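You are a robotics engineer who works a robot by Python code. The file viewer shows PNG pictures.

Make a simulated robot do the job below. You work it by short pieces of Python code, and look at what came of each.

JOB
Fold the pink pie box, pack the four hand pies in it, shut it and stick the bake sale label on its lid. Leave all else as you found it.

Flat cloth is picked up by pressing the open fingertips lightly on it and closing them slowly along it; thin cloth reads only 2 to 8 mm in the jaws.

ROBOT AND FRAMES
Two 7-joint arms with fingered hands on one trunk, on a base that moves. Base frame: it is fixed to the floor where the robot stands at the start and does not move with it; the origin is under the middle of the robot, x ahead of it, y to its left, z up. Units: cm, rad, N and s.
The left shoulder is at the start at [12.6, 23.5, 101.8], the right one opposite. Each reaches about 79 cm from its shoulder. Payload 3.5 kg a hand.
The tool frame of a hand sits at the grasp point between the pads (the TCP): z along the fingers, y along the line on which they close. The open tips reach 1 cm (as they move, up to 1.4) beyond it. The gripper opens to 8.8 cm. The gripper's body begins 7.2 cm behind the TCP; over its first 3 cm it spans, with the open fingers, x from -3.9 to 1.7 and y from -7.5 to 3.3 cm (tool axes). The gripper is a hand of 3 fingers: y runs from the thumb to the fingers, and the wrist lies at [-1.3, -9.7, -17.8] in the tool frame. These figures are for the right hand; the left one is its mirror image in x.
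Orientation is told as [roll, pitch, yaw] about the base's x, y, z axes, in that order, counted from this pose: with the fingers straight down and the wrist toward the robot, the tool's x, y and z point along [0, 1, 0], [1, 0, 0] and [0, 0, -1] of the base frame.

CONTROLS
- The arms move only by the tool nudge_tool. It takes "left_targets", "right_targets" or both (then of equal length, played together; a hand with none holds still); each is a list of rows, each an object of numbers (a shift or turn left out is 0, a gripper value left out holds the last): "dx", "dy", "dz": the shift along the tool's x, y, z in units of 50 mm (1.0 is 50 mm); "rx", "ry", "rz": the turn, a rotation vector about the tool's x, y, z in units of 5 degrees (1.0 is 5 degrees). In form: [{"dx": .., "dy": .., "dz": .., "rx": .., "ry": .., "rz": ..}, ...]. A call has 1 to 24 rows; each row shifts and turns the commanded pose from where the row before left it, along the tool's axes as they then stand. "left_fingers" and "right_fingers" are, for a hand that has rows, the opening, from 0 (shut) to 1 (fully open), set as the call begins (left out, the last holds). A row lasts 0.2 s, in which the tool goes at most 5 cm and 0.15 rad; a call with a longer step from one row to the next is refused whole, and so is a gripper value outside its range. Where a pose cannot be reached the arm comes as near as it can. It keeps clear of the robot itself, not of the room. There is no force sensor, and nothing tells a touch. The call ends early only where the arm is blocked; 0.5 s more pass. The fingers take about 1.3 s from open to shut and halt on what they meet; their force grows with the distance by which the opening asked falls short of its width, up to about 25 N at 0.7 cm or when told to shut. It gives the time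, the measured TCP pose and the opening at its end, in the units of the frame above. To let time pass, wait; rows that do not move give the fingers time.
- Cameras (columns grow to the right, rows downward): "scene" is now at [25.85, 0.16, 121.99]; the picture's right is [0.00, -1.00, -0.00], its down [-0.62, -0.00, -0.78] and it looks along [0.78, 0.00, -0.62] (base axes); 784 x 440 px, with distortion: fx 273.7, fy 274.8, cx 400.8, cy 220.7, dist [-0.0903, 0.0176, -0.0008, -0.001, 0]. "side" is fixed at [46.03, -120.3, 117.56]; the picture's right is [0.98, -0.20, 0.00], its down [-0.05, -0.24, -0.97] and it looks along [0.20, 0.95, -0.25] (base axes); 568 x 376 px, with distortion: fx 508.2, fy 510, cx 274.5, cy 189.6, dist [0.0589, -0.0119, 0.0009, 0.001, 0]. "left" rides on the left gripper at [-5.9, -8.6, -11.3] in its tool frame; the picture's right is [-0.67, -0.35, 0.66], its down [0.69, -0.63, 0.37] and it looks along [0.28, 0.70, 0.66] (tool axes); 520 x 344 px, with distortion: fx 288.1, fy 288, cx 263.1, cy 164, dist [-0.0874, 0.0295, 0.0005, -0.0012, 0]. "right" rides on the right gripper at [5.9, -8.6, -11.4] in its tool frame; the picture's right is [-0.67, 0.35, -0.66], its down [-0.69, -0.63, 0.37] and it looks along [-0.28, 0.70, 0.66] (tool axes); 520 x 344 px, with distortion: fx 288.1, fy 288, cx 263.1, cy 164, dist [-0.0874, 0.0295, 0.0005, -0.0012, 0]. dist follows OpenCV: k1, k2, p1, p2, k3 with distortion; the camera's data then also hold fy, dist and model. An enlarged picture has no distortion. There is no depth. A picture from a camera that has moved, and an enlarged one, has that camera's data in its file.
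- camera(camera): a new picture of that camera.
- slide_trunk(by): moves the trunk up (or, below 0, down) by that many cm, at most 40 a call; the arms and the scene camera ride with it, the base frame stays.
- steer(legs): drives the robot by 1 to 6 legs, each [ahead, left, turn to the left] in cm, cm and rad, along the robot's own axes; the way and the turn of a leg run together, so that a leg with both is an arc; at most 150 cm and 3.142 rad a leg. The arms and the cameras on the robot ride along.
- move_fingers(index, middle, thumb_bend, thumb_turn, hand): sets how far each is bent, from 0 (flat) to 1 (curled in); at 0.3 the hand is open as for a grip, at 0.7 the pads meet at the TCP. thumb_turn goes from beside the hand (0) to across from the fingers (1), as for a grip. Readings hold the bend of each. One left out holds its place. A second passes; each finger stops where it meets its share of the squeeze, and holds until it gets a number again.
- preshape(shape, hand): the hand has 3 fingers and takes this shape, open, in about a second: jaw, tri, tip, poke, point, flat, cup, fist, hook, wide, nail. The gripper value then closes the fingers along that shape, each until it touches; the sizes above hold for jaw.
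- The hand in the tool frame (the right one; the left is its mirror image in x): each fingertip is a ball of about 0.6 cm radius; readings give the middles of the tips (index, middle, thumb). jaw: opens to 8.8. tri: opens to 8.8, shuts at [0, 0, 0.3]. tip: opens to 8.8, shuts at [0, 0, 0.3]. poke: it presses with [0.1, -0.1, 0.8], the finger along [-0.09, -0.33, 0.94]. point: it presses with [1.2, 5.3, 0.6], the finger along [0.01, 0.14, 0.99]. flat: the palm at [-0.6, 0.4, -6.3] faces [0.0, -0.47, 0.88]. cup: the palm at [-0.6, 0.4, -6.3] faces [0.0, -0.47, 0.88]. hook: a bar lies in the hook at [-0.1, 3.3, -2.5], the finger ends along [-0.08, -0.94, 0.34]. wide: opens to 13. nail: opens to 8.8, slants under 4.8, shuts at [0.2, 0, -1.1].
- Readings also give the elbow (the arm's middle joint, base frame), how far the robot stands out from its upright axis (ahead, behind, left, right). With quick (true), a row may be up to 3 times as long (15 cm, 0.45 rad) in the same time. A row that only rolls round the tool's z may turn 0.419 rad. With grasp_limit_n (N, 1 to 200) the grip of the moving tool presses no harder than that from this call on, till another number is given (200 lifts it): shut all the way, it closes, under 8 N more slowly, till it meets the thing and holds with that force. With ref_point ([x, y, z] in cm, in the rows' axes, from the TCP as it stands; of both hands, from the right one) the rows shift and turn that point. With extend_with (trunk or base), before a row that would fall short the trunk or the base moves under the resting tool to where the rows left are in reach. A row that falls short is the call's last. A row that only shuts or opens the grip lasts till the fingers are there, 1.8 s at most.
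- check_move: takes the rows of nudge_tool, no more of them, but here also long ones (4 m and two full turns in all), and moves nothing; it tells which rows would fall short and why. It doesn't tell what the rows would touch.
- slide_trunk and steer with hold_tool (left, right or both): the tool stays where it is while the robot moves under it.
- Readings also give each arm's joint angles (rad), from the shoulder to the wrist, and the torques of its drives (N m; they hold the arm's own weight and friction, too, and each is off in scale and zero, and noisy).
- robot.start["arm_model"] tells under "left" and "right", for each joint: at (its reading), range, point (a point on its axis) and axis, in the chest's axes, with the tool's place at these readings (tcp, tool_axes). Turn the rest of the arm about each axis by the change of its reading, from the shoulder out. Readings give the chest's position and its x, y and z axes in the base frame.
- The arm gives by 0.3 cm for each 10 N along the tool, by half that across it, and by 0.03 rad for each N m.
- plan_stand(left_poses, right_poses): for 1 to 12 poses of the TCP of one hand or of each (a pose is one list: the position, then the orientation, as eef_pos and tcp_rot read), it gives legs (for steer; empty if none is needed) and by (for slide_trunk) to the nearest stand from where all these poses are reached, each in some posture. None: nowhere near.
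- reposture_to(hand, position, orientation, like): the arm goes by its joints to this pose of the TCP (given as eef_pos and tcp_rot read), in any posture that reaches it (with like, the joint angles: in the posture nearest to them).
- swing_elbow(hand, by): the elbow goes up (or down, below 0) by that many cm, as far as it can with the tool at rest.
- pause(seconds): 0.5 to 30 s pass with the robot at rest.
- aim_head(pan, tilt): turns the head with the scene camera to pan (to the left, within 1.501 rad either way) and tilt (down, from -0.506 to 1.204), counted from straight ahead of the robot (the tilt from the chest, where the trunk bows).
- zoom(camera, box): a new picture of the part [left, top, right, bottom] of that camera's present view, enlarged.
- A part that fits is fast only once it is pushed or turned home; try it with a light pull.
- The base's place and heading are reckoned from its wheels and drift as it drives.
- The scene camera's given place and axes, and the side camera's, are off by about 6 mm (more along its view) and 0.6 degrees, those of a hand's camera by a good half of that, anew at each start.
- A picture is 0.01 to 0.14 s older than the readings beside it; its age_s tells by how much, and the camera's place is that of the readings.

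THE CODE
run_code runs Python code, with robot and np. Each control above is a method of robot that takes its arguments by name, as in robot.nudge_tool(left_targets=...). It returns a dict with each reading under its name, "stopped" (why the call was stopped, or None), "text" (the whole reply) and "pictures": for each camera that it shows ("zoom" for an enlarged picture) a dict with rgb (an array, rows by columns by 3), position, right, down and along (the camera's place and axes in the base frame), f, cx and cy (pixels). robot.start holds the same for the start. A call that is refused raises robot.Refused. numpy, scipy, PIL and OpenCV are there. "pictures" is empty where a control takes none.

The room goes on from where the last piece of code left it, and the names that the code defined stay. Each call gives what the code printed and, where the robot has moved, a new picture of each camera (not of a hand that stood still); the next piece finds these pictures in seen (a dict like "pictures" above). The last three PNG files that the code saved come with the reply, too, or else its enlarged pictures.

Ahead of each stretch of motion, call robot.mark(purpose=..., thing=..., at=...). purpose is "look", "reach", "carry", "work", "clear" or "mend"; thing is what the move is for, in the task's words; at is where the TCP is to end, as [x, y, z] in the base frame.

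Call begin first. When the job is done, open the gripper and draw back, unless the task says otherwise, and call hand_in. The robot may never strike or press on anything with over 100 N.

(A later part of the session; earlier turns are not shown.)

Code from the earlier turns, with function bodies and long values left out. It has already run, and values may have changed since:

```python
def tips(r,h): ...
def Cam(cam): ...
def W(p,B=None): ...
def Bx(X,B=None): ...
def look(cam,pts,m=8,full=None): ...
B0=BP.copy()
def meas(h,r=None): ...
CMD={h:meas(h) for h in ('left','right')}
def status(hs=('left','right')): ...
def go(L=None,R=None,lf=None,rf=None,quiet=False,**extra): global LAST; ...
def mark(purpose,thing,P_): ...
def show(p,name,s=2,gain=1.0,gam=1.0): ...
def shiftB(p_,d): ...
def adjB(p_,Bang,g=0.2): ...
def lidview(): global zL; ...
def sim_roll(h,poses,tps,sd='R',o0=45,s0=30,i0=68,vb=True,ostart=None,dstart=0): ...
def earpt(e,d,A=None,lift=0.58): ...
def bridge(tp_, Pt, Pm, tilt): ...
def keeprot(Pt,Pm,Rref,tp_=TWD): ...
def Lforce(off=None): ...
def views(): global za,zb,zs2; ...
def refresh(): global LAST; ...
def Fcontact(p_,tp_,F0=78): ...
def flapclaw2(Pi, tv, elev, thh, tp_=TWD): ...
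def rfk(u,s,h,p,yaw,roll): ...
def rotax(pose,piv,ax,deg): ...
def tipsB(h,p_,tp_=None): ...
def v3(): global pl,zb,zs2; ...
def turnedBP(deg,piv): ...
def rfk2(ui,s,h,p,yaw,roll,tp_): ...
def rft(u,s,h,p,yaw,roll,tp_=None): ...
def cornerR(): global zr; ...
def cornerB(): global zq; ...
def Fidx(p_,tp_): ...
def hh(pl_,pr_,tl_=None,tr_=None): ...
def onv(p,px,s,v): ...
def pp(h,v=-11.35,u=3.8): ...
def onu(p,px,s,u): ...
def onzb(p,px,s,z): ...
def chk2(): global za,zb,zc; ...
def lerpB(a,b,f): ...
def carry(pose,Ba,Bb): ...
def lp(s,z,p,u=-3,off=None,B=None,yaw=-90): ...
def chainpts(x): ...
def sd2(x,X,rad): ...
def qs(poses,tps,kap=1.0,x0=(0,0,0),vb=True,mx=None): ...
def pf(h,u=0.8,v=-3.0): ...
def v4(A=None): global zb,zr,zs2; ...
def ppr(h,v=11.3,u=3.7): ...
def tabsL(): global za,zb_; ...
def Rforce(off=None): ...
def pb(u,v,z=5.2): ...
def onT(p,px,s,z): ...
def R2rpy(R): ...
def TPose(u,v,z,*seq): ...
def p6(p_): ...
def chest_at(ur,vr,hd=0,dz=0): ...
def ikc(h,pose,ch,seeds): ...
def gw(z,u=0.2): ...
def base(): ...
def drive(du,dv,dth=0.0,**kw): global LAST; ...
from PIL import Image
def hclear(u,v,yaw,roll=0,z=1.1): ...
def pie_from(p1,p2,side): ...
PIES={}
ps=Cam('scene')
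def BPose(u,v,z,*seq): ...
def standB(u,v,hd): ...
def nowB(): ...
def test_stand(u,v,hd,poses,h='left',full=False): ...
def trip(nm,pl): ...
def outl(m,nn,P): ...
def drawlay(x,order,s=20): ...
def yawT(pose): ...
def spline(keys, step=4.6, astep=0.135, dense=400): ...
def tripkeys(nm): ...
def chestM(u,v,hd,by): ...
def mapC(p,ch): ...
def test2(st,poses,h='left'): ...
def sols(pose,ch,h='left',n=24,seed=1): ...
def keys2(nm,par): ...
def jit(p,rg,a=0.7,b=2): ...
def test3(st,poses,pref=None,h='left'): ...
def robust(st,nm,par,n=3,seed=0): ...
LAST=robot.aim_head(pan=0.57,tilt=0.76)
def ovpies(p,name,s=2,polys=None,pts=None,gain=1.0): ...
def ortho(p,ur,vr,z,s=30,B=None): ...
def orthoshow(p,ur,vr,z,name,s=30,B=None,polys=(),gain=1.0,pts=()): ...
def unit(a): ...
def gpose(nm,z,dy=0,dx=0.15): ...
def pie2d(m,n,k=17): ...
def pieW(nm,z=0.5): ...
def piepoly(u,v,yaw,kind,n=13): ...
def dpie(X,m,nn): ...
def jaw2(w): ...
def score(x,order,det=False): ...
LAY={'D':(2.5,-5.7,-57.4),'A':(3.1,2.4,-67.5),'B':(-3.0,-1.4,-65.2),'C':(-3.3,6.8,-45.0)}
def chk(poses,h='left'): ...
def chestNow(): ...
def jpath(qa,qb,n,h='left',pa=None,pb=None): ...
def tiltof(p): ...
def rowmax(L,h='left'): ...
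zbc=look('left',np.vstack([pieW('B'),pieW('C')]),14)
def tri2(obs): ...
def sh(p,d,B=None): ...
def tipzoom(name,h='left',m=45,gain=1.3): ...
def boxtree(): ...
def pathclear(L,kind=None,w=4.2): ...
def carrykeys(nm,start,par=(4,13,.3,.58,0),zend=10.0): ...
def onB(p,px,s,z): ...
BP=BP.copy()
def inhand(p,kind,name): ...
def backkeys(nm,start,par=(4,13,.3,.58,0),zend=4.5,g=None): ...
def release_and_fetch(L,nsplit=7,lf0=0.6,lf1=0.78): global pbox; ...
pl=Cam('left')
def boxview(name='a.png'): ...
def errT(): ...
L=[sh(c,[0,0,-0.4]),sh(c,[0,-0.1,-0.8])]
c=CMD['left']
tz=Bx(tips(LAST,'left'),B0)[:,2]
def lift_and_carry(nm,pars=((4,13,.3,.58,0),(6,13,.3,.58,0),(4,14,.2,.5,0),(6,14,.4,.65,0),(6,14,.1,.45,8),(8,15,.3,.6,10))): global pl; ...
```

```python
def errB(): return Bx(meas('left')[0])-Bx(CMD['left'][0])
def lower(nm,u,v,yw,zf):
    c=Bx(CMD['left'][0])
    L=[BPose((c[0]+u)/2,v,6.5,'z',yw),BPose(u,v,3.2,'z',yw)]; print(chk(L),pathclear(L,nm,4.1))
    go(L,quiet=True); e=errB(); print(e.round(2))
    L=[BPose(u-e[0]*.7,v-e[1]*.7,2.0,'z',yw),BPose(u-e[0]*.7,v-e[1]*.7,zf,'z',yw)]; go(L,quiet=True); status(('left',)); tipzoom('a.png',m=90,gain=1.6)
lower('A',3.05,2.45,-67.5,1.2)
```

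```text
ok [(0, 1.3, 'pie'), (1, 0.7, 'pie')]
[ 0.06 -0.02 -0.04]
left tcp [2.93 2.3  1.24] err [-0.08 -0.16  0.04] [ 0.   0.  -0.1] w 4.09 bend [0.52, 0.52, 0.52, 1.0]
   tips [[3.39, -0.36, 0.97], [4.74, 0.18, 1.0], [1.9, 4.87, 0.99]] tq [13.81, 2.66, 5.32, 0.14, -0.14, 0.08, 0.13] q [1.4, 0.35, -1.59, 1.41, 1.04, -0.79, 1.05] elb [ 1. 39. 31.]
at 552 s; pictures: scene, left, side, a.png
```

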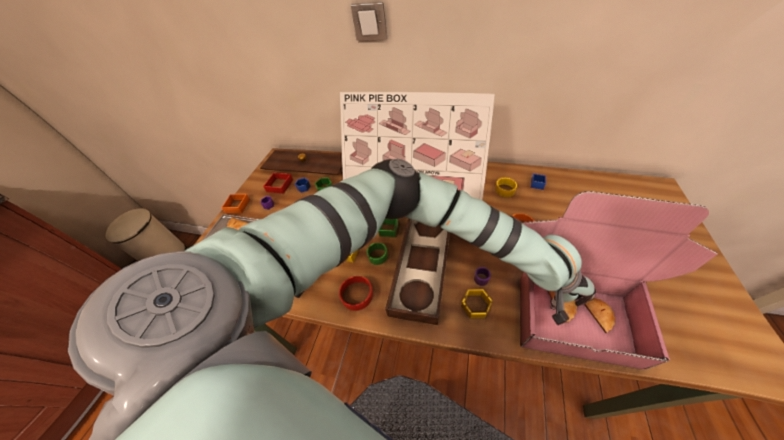

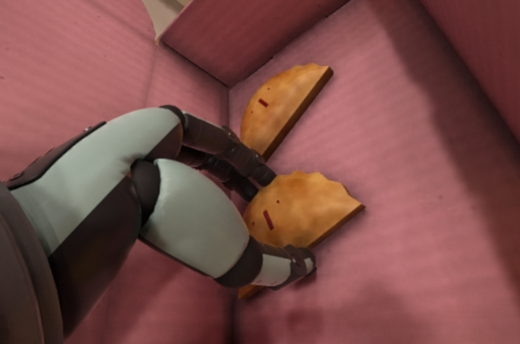

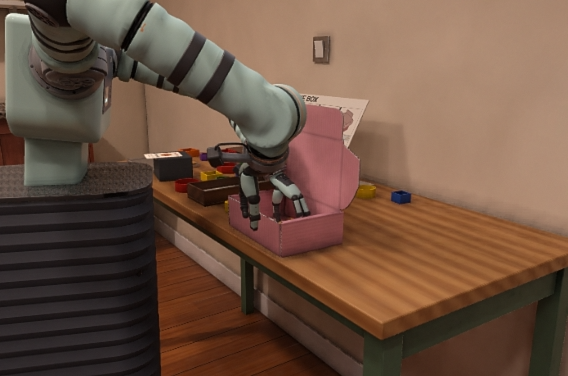

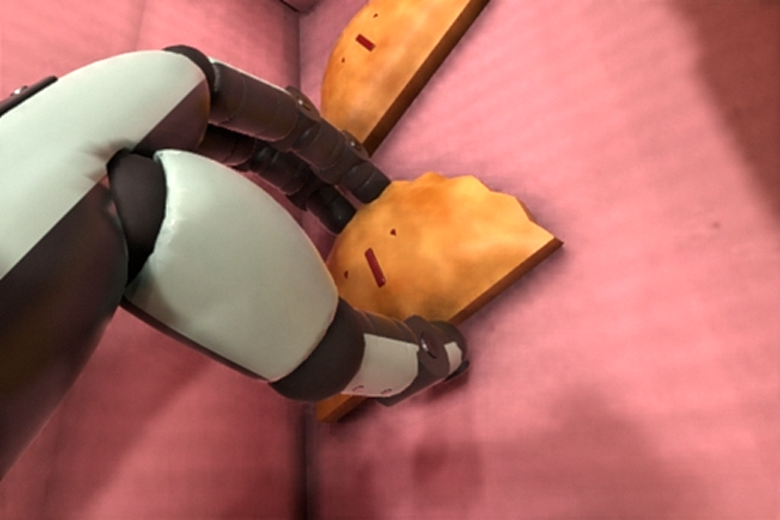

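```python
orthoshow(zbc,(0,10),(87,112),0.9,'b.png',50)
PIES['B']=(np.array([7.05,104.42]),unit([-0.985,0.175])); PIES['C']=(np.array([7.68,95.13]),unit([-1,-0.015]))
orthoshow(zbc,(0,10),(87,112),0.9,'b.png',50,polys=[pieW('B',.9),pieW('C',.9)])
PARS=((4,13,.3,.58,0),(6,13,.3,.58,0),(4,14,.2,.5,0),(6,14,.4,.65,0),(6,14,.1,.45,8),(8,15,.3,.6,10),(6,14,-0.3,0.2,0),(6,14,-0.6,0.1,0))
def planback(nm,g,par):
    c=CMD['left']; return [sh(c,[0,0,1.2])]+spline([sh(c,[0,0,1.2])]+backkeys(nm,c,par,g=g)[1:],step=4.9,astep=0.145)
for nm in 'BC':
  for par in PARS[:5]:
    g=gpose(nm,4.5,dy=-0.8); L=planback(nm,g,par); k=carrykeys(nm,gpose(nm,4.3,dy=-0.8),par)
    print(nm,par,len(L),chk(L[:24]),chk(L[1::2]+[gpose(nm,1.1,dy=-.8)]+k[1:]+[BPose(*LAY[nm][:2],1.0,'z',LAY[nm][2])]))
```

```text
B (4, 13, 0.3, 0.58, 0) 23 ok ok
B (6, 13, 0.3, 0.58, 0) 23 ok ok
B (4, 14, 0.2, 0.5, 0) 23 ok ok
B (6, 14, 0.4, 0.65, 0) 23 ok ok
B (6, 14, 0.1, 0.45, 8) 23 ok ok
C (4, 13, 0.3, 0.58, 0) 21 ok ok
C (6, 13, 0.3, 0.58, 0) 21 ok ok
C (4, 14, 0.2, 0.5, 0) 21 ok ok
C (6, 14, 0.4, 0.65, 0) 21 ok ok
C (6, 14, 0.1, 0.45, 8) 21 ok ok
at 552 s; pictures: scene, side, b.png
```

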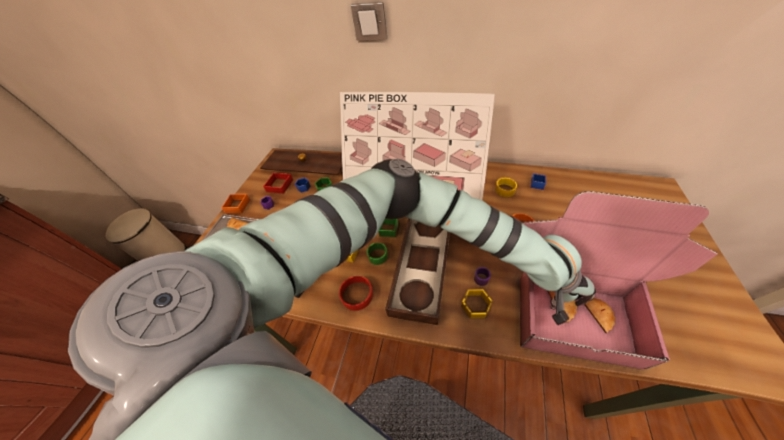

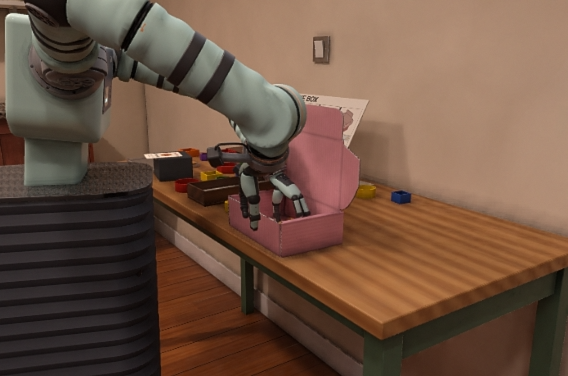

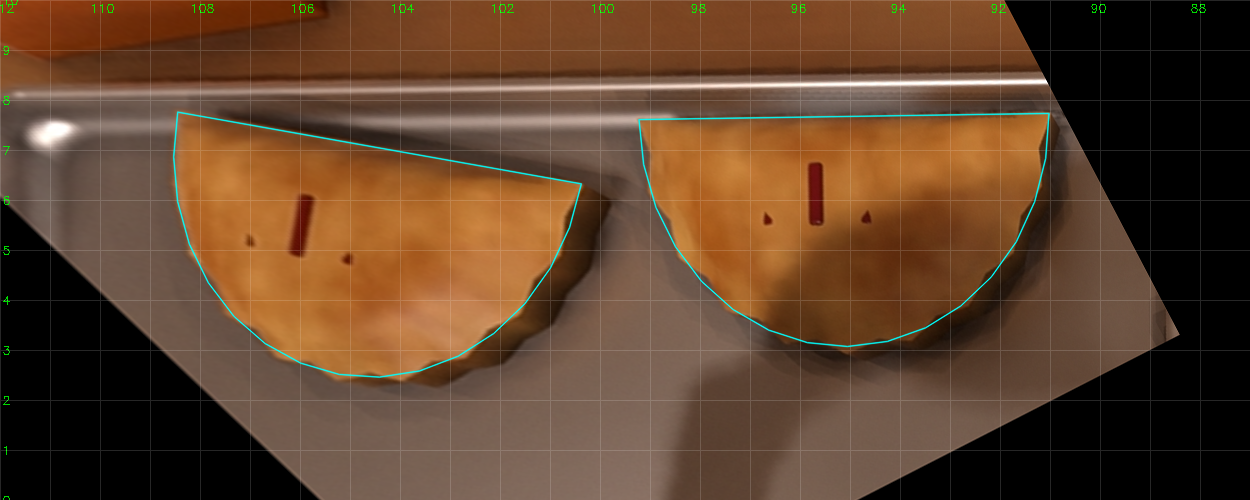

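```python
g=gpose('B',4.3,dy=-0.9); L=planback('B',g,PARS[0]); print(pathclear(L,None,5.3))
release_and_fetch(L,7,lf0=0.6,lf1=0.665)
pl=Cam('left'); tp_=tips(LAST,'left'); print(Bx(tp_,B0).round(2),errT().round(2),Bx(pl['position'],B0).round(1))
z_=look('left',W(np.array([[9,110,1],[9,99,1],[1,99,0],[1,110,0]]),B0),5)
orthoshow(z_,(-2,11),(98,111),0.9,'b.png',60,polys=[pieW('B',0.9)],pts=tp_); zb=boxview()
```

```text
[(0, 0.9, 'middle'), (1, 1.0, 'middle'), (2, 1.7, 'middle'), (3, 3.1, 'thumb'), (4, 3.7, 'middle'), (5, 3.8, 'index'), (6, 3.4, 'middle'), (7, 3.8, 'middle')]
rest ok
left tcp [ 7.04 92.07  4.22] err [ 0.15 -0.28 -0.08] [ 0.1 -0.1 -0.3] w 5.68 bend [0.44, 0.44, 0.44, 0.99]
   tips [[10.49, 91.09, 3.88], [10.7, 92.47, 3.96], [3.52, 92.55, 3.96]] tq [0.52, 16.19, 2.54, -3.74, 0.29, 0.0, 0.11] q [-0.15, 1.66, -0.79, 0.89, 0.0, 0.78, 1.38] elb [-18.  77.  38.]
560.6
[[  7.43 103.44   3.88]
 [  7.69 104.8    3.96]
 [  0.52 105.16   3.96]] [ 0.14 -0.28 -0.08] [ -5.6 100.4  15.4]
at 561 s; pictures: scene, left, side, b.png, a.png
```

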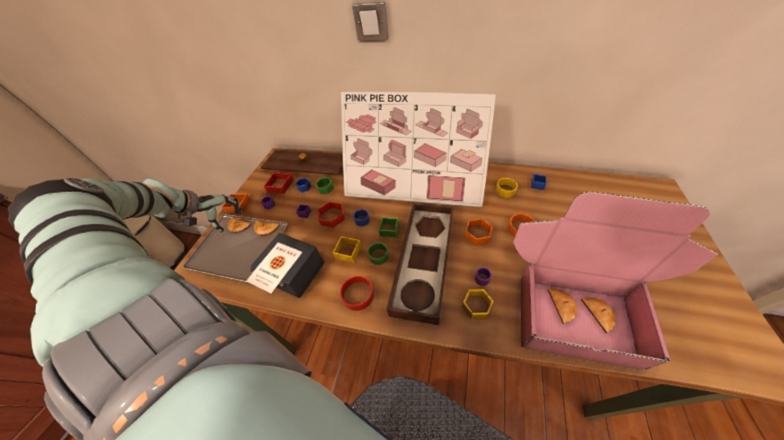

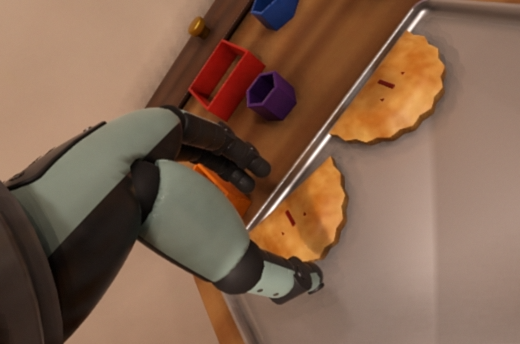

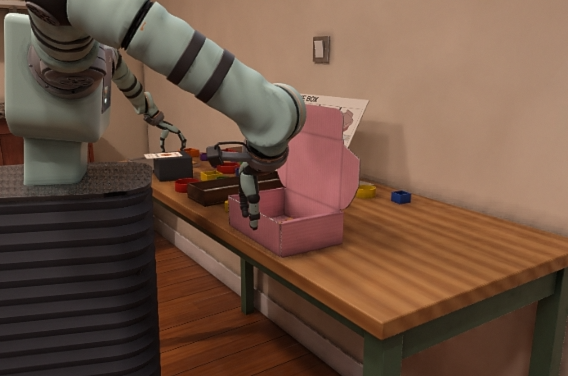

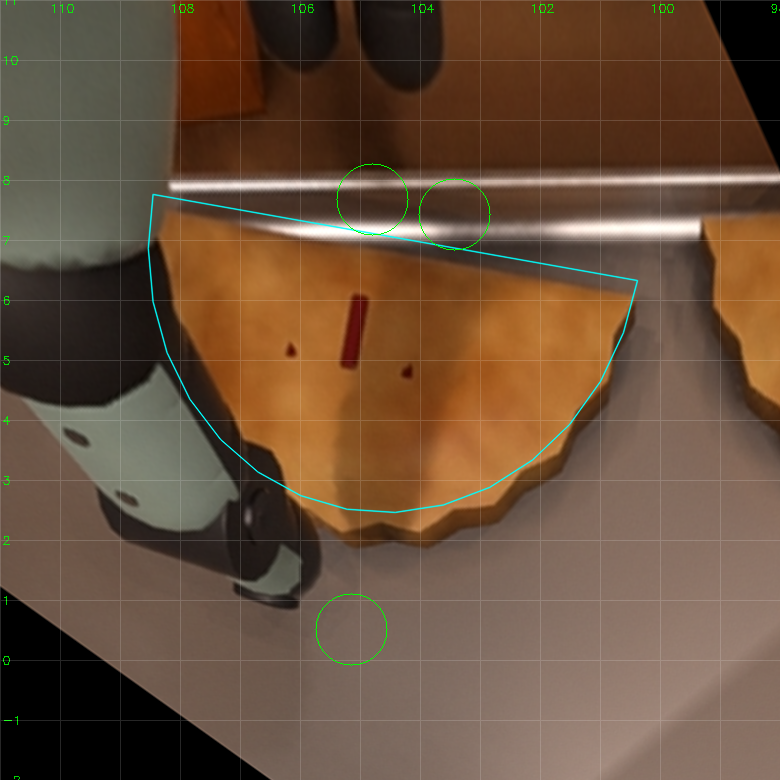

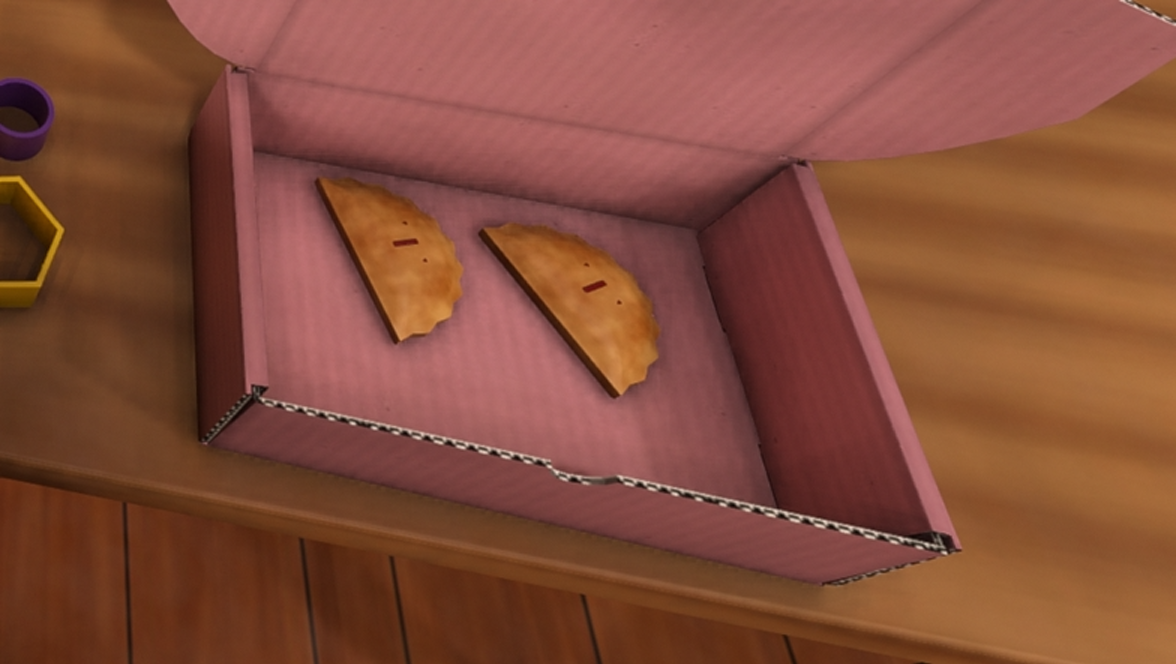

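```python
PIES['B']=(np.array([6.78,104.37]),unit([-0.984,0.18])); PIES['C']=(np.array([7.42,95.15]),unit([-1,-0.015]))
def fedge(nm):
    m,n=PIES[nm]; T_=Bx(tips(LAST,'left'),B0); t=np.array([n[1],-n[0]]); print('tips behind edge',(-(T_[:,:2]-m)@n).round(2),'along',((T_[:,:2]-m)@t).round(2),'z',T_[:,2].round(2),'err',errT().round(2),'w',LAST['left_width'],LAST['left_joint torques'])
fedge('B'); e=errT()
g=gpose('B',2.15,dy=-0.9-0.2); g=sh(g,[-e[0],-e[1],0])
mark('reach','hand pie',g[0]); go([sh(g,[0,0,0.9]),g],quiet=True); fedge('B'); z_=tipzoom('a.png',m=50,gain=1.2)
```

```text
tips behind edge [ 0.81  0.82 -6.3 ] along [-0.8   0.59 -0.35] z [3.88 3.96 3.96] err [ 0.14 -0.28 -0.08] w 5.68 [0.52, 16.19, 2.54, -3.74, 0.29, 0.0, 0.11]
tips behind edge [ 0.11  0.12 -7.  ] along [-0.33  1.06  0.11] z [1.83 1.91 1.91] err [0.14 0.02 0.02] w 5.66 [0.15, 15.74, 2.42, -3.43, 0.28, -0.03, 0.06]
at 561 s; pictures: scene, left, side, a.png
```

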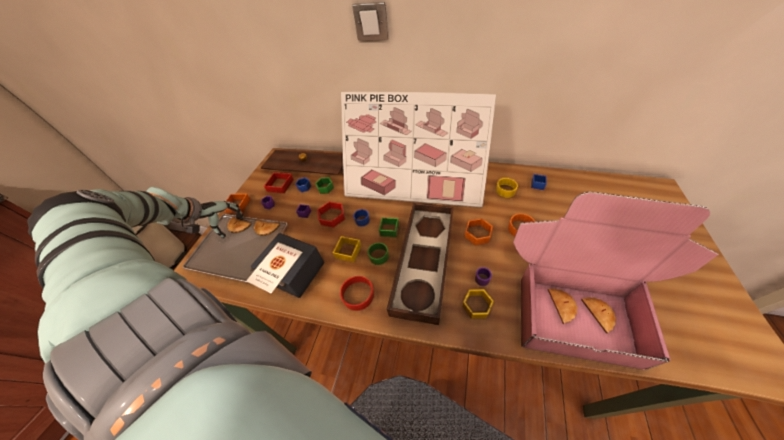

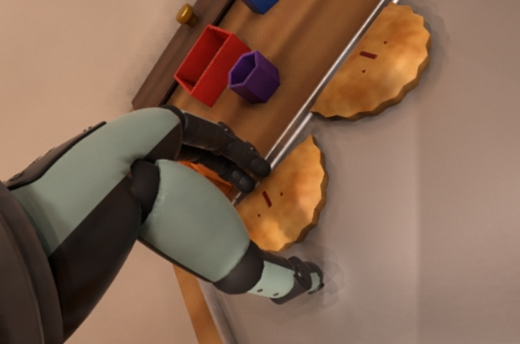

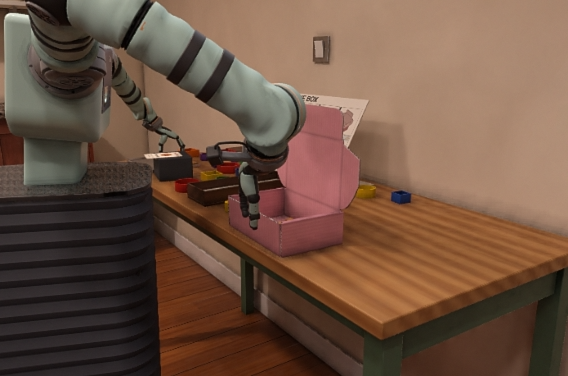

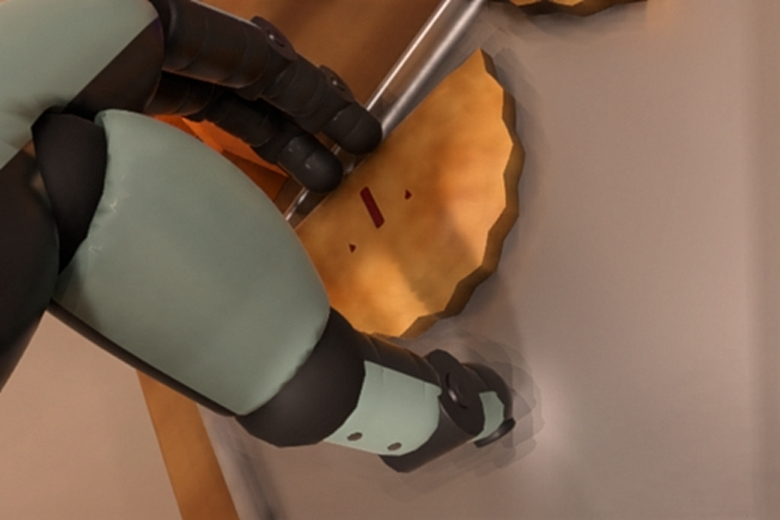

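```python
def mv(nm,dn,dt,dz,c=None):
    m,n=PIES[nm]; t=np.array([n[1],-n[0]]); c=CMD['left'] if c is None else c; return sh(c,np.r_[dn*n+dt*t,dz])
L=[mv('B',0.2,-0.25,-0.25),mv('B',0.75,-0.25,-0.27),mv('B',1.3,-0.25,-0.27)]
mark('work','hand pie',L[-1][0]); go(L,quiet=True); fedge('B')
def pieortho(nm,name='b.png'):
    m,n=PIES[nm]; z_=look('left',W(np.array([[9,m[1]+5.5,1],[9,m[1]-5.5,1],[0,m[1]-5.5,0],[0,m[1]+5.5,0]]),B0),5)
    orthoshow(z_,(-3,10),(m[1]-6.5,m[1]+6.5),0.9,name,60,polys=[pieW(nm,0.9)],pts=tips(LAST,'left'))
pieortho('B')
```

```text
tips behind edge [-0.97 -0.96 -8.08] along [-0.67  0.72 -0.22] z [1.5  1.58 1.58] err [ 0.34 -0.11 -0.04] w 5.66 [-0.06, 16.09, 2.63, -3.66, 0.29, 0.13, 0.08]
at 562 s; pictures: scene, left, side, b.png
```

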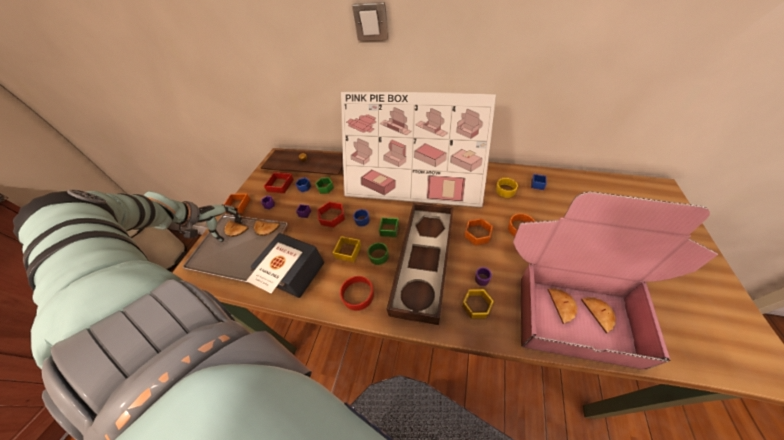

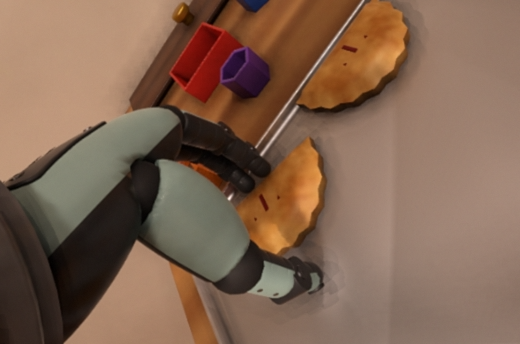

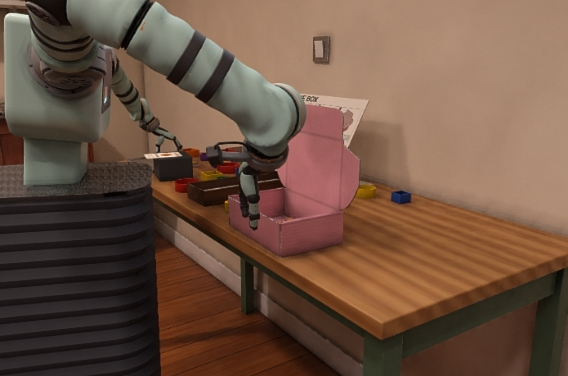

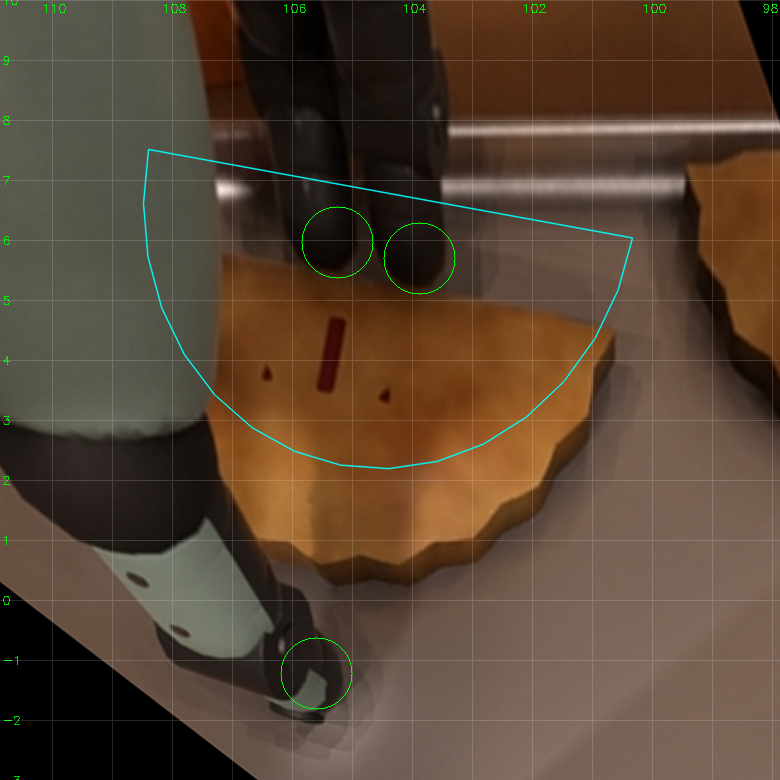

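```python
PIES['B']=(np.array([5.24,104.62]),unit([-0.984,0.18]))
L=[mv('B',-0.45,0,-0.3),mv('B',-0.55,0,-0.62)]
mark('reach','hand pie',L[-1][0]); go(L,quiet=True); fedge('B')
tz=Bx(tips(LAST,'left'),B0)[:,2]
if tz.max()<1.15:
    g_=CMD['left']; go([g_]*3,lf=0.3,quiet=True,grasp_limit_n=5); fedge('B')
z_=tipzoom('a.png',m=60,gain=1.2)
```

```text
tips behind edge [ 1.09  1.1  -6.02] along [-0.64  0.75 -0.2 ] z [0.95 1.03 1.03] err [ 0.29 -0.1   0.03] w 5.66 [-0.02, 16.03, 2.67, -3.56, 0.29, 0.0, 0.06]
tips behind edge [ 0.09  0.26 -5.27] along [-0.66  0.78 -0.2 ] z [0.93 1.08 1.09] err [ 0.29 -0.1   0.02] w 4.15 [0.44, 15.55, 2.48, -3.82, 0.26, 0.08, 0.09]
at 565 s; pictures: scene, left, side, a.png
```

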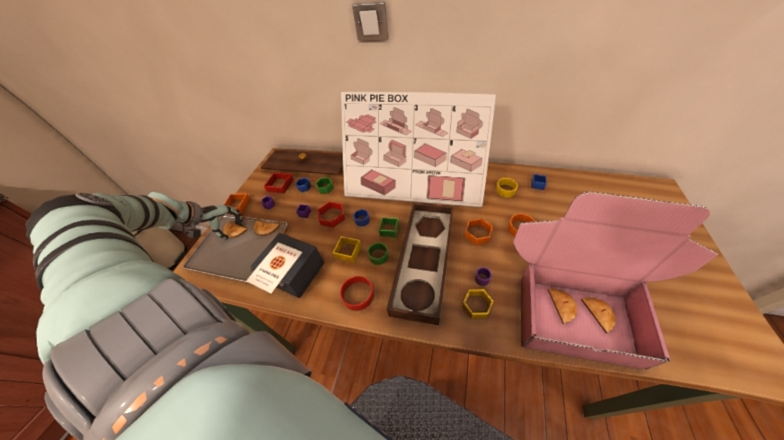

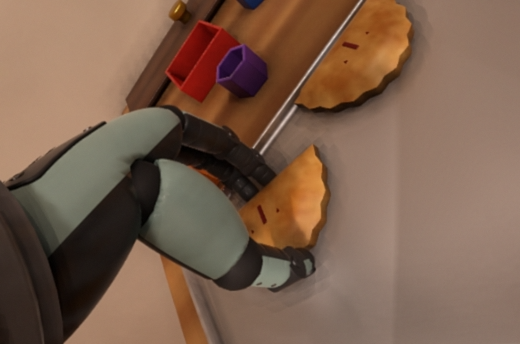

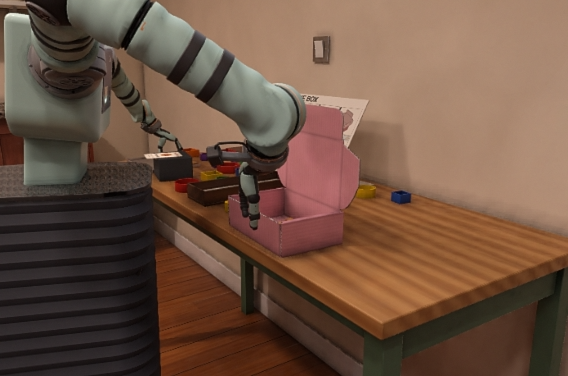

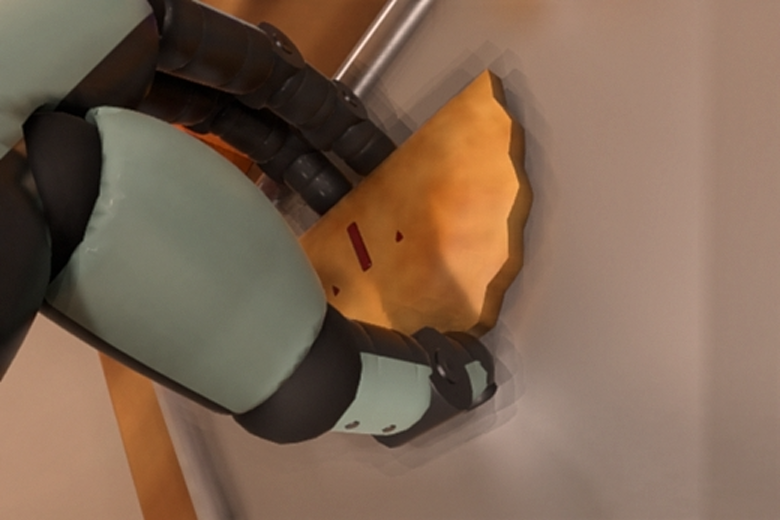

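```python
lift_and_carry('B')
```

```text
w 4.15 4.11
(4, 13, 0.3, 0.58, 0) 22 ok ok [(16, 3.6, 'middle'), (17, 3.8, 'pie'), (18, 3.6, 'pie'), (19, 3.3, 'pie'), (20, 3.4, 'pie'), (21, 2.7, 'pie')]
left tcp [-2.82 -1.59  9.97] err [ 0.18 -0.19 -0.03] [0.2 0.  0.1] w 2.73 bend [0.58, 0.57, 0.58, 1.0]
   tips [[-2.45, -3.56, 9.68], [-1.18, -3.04, 9.59], [-3.63, 0.25, 9.72]] tq [12.36, 1.54, 5.62, 2.06, -0.18, 0.14, 0.05] q [1.25, 0.2, -1.15, 1.56, 1.09, -1.41, 1.13] elb [-1. 36. 26.]
571.1
at 571 s; pictures: scene, left, side, b.png, a.png, c.png
```

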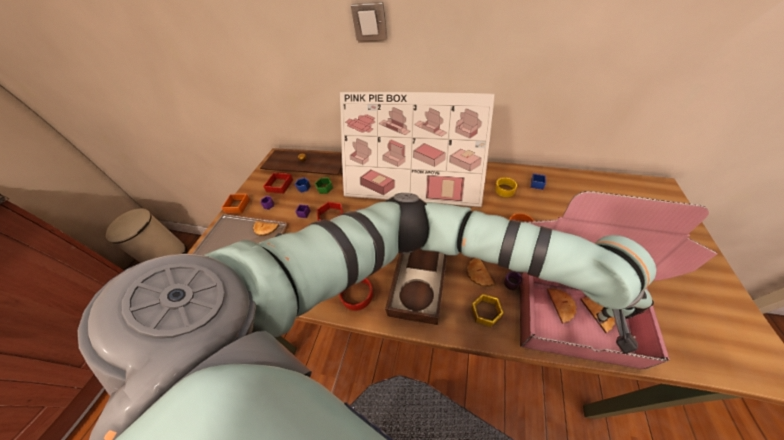

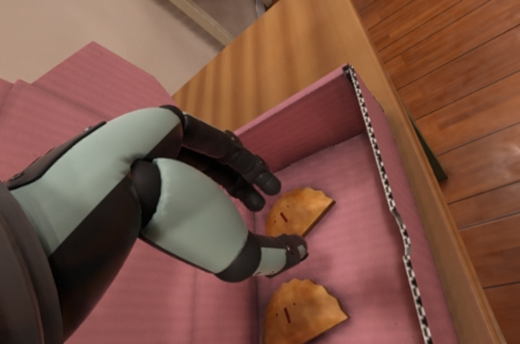

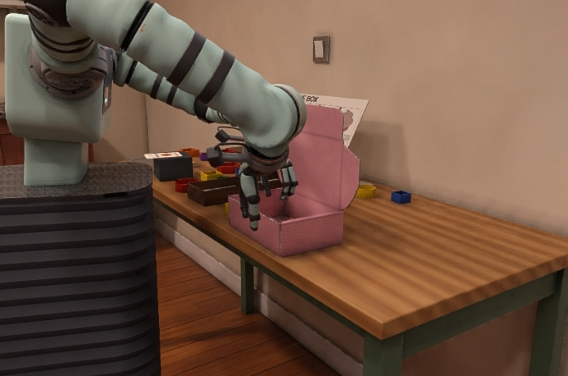

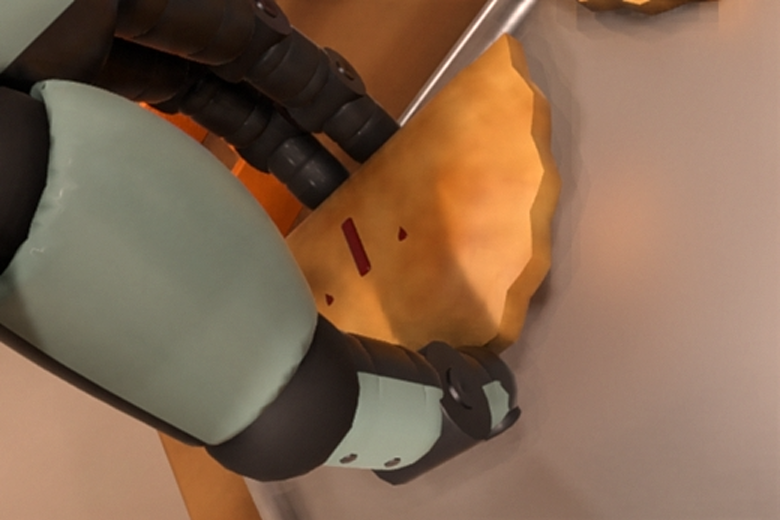

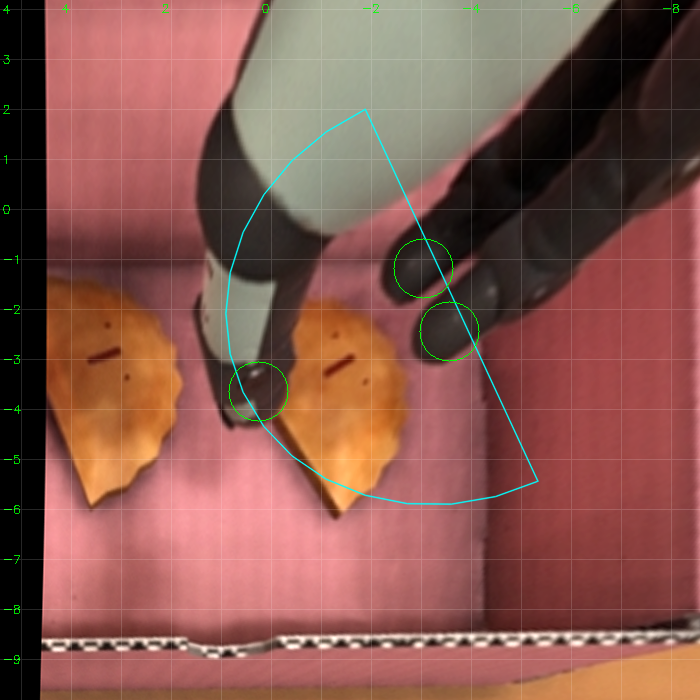

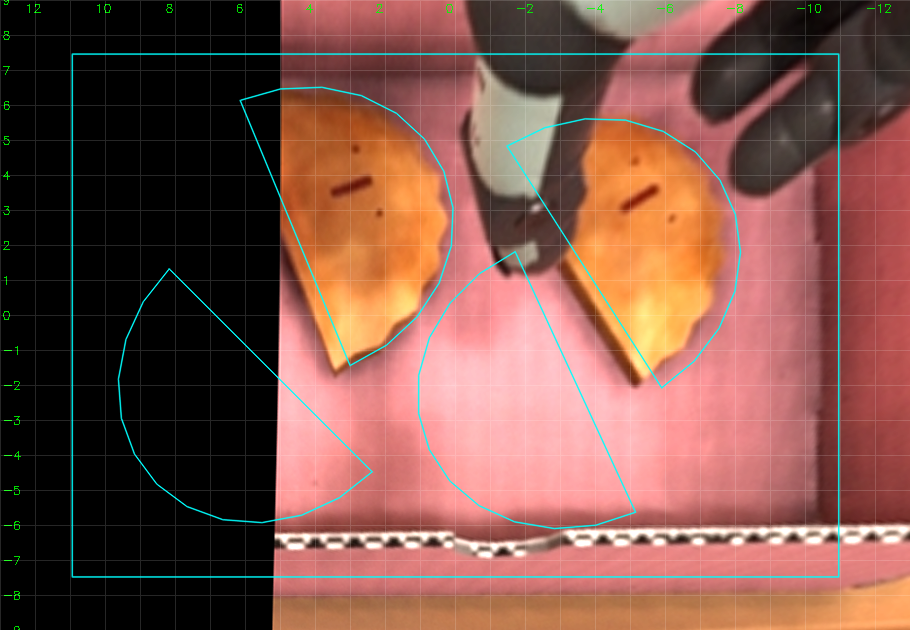

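```python
zm_=look('scene',W(np.array([[u,v,z] for u in(-13,12) for v in(22,44) for z in (0,4)]),B0),4); show(zm_,'a.png',1.5,1.7)
orthoshow(zm_,(-15,12),(20,46),0.8,'b.png',36,gain=1.8)
zs_=look('side',W(np.array([[u,v,z] for u in(-15,12) for v in(22,44) for z in (0,8)]),B0),10); show(zs_,'c.png',1.5,1.5)
```

```text
at 571 s; pictures: a.png, b.png, c.png
```

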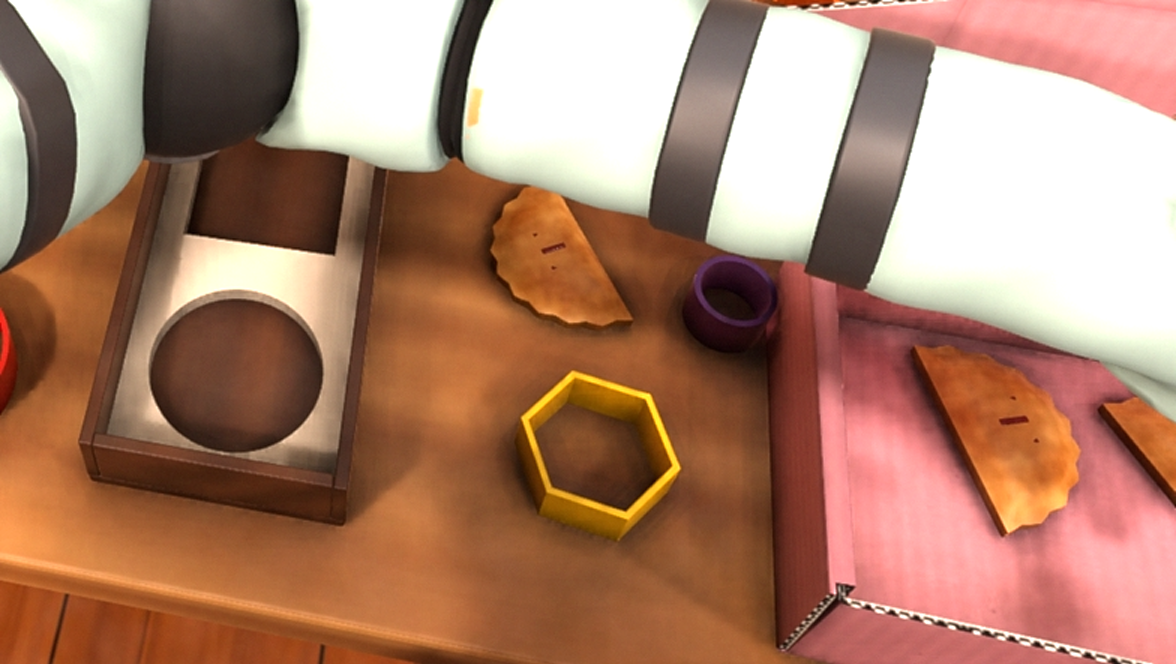

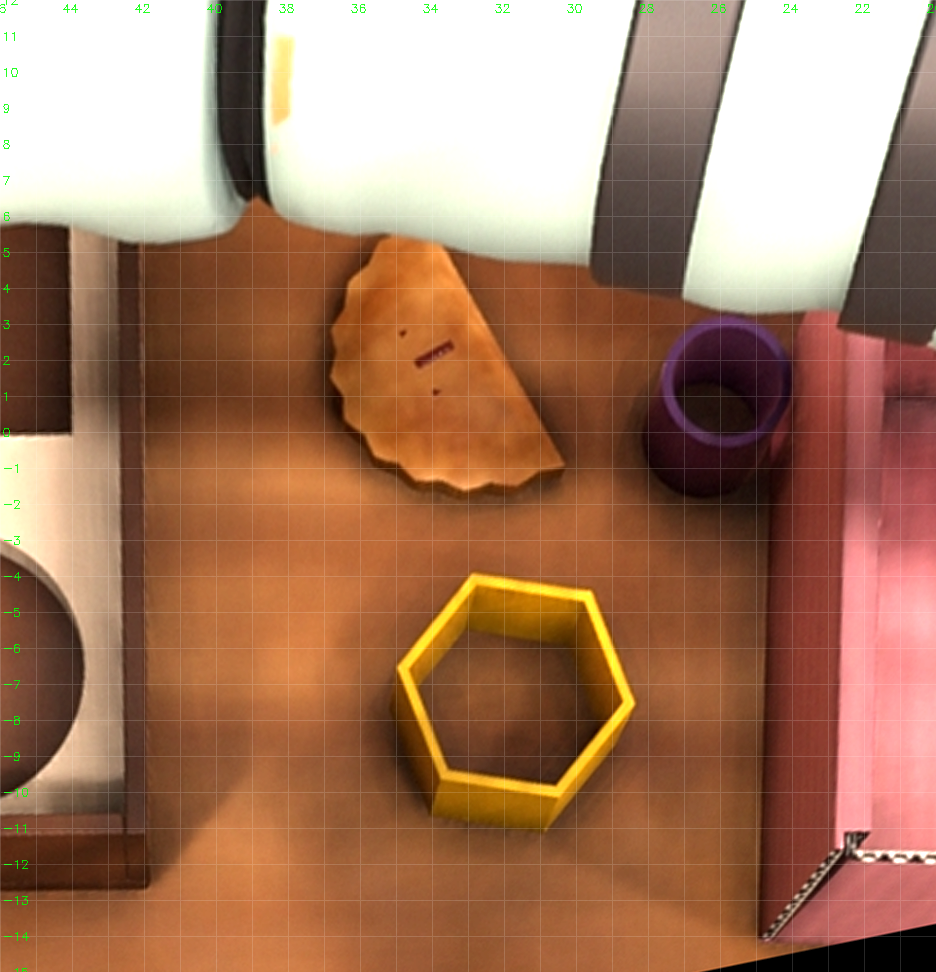

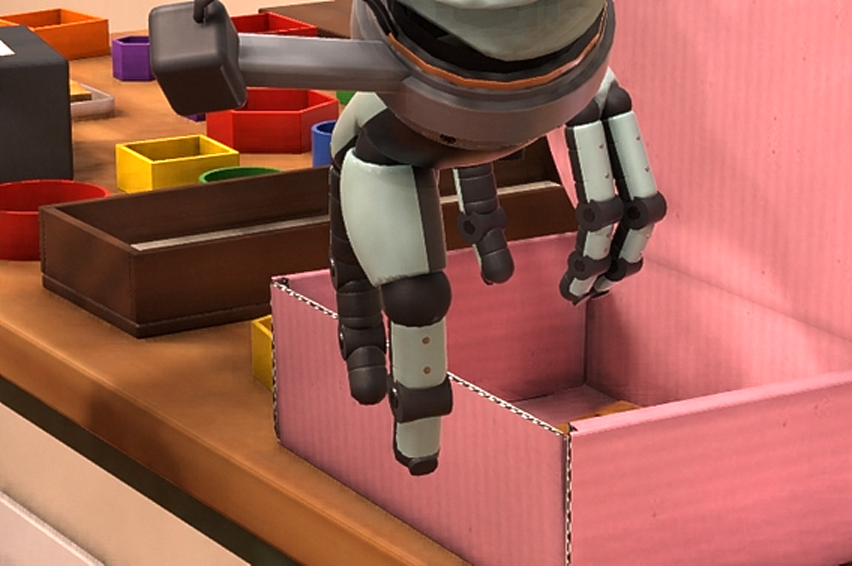

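```python
pn_=Cam('scene')
a_=ortho(ps,(-15,24),(18,46),3.0,20); b_=ortho(pn_,(-15,24),(18,46),3.0,20)
Image.fromarray(np.clip(np.hstack([a_,b_])*1.5,0,255).astype(np.uint8)).save('a.png')
orthoshow(zm_,(-15,6),(22,40),3.0,'b.png',40,gain=1.8)
def handpics(): pass
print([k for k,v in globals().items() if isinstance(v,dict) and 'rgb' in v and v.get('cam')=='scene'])
```

```text
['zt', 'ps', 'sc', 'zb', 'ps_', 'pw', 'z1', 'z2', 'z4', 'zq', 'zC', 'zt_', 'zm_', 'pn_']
at 571 s; pictures: a.png, b.png
```

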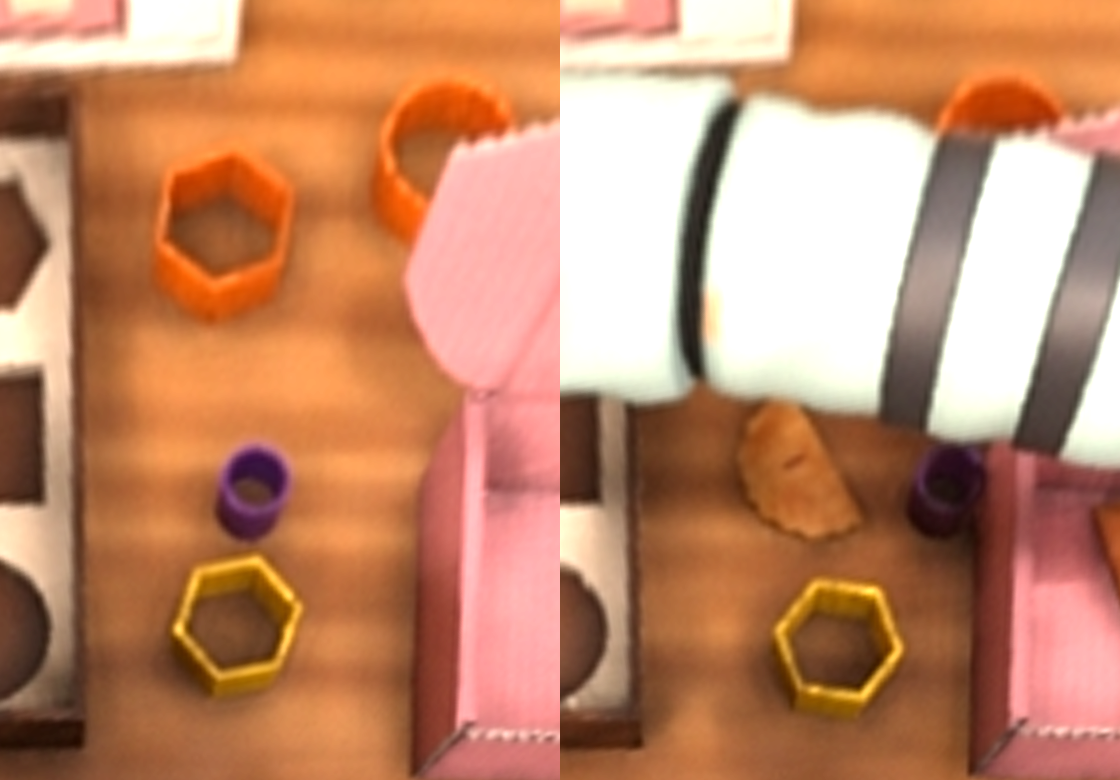

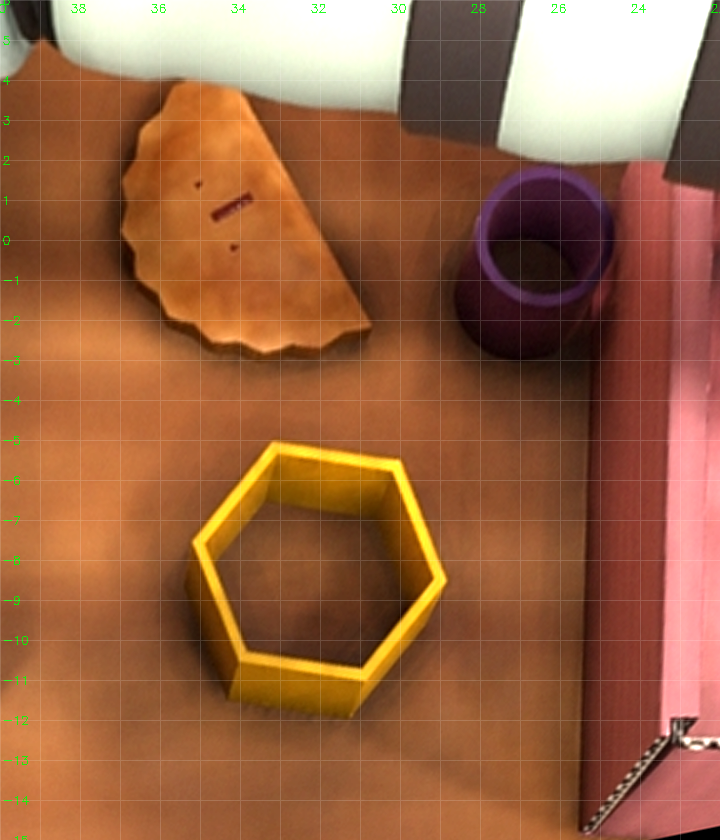

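```python
PURPLE0=np.array([-0.1,33.2]); 
PIES['B']=(np.array([2.76,32.4]),unit([-0.484,0.875]))
g=gpose('B',4.0); y0=yawT(g); print(Bx(g[0],B0),y0)
L=spline([CMD['left'],BPose(-2.5,6,11,'z',-63),TPose(-5,31,10.5,'z',y0),TPose(-1.0,36.5,7.5,'z',y0),g],step=4.5)
print(len(L),chk(L),pathclear(L,None,6.5))
mark('mend','hand pie',g[0])
if chk(L)=='ok' and min(x[1] for x in pathclear(L,None,6.5))>1.3:
    go(L,lf=0.74,quiet=True); fedge('B')
    z_=look('left',W(np.array([[8,39,1],[8,28,1],[-3,28,0],[-3,39,0]]),B0),5)
    orthoshow(z_,(-5,9),(25,40),0.65,'b.png',55,polys=[pieW('B',0.65)],pts=tips(LAST,'left'),gain=1.5)
```

```text
[ 1.515 34.34   4.   ] -61.05113835597645
8 ok [(0, 3.7, 'thumb'), (1, 3.1, 'thumb'), (2, 2.9, 'thumb'), (3, 2.8, 'index'), (4, 2.6, 'middle'), (5, 1.5, 'middle'), (6, 1.8, 'middle'), (7, 2.8, 'index')]
tips behind edge [ 1.46  1.47 -6.25] along [-0.65  0.83  0.01] z [3.77 3.73 3.84] err [0.07 0.04 0.13] w 6.49 [10.41, 4.9, 5.65, 2.33, -0.08, 0.13, 0.09]
at 573 s; pictures: scene, left, side, b.png
```

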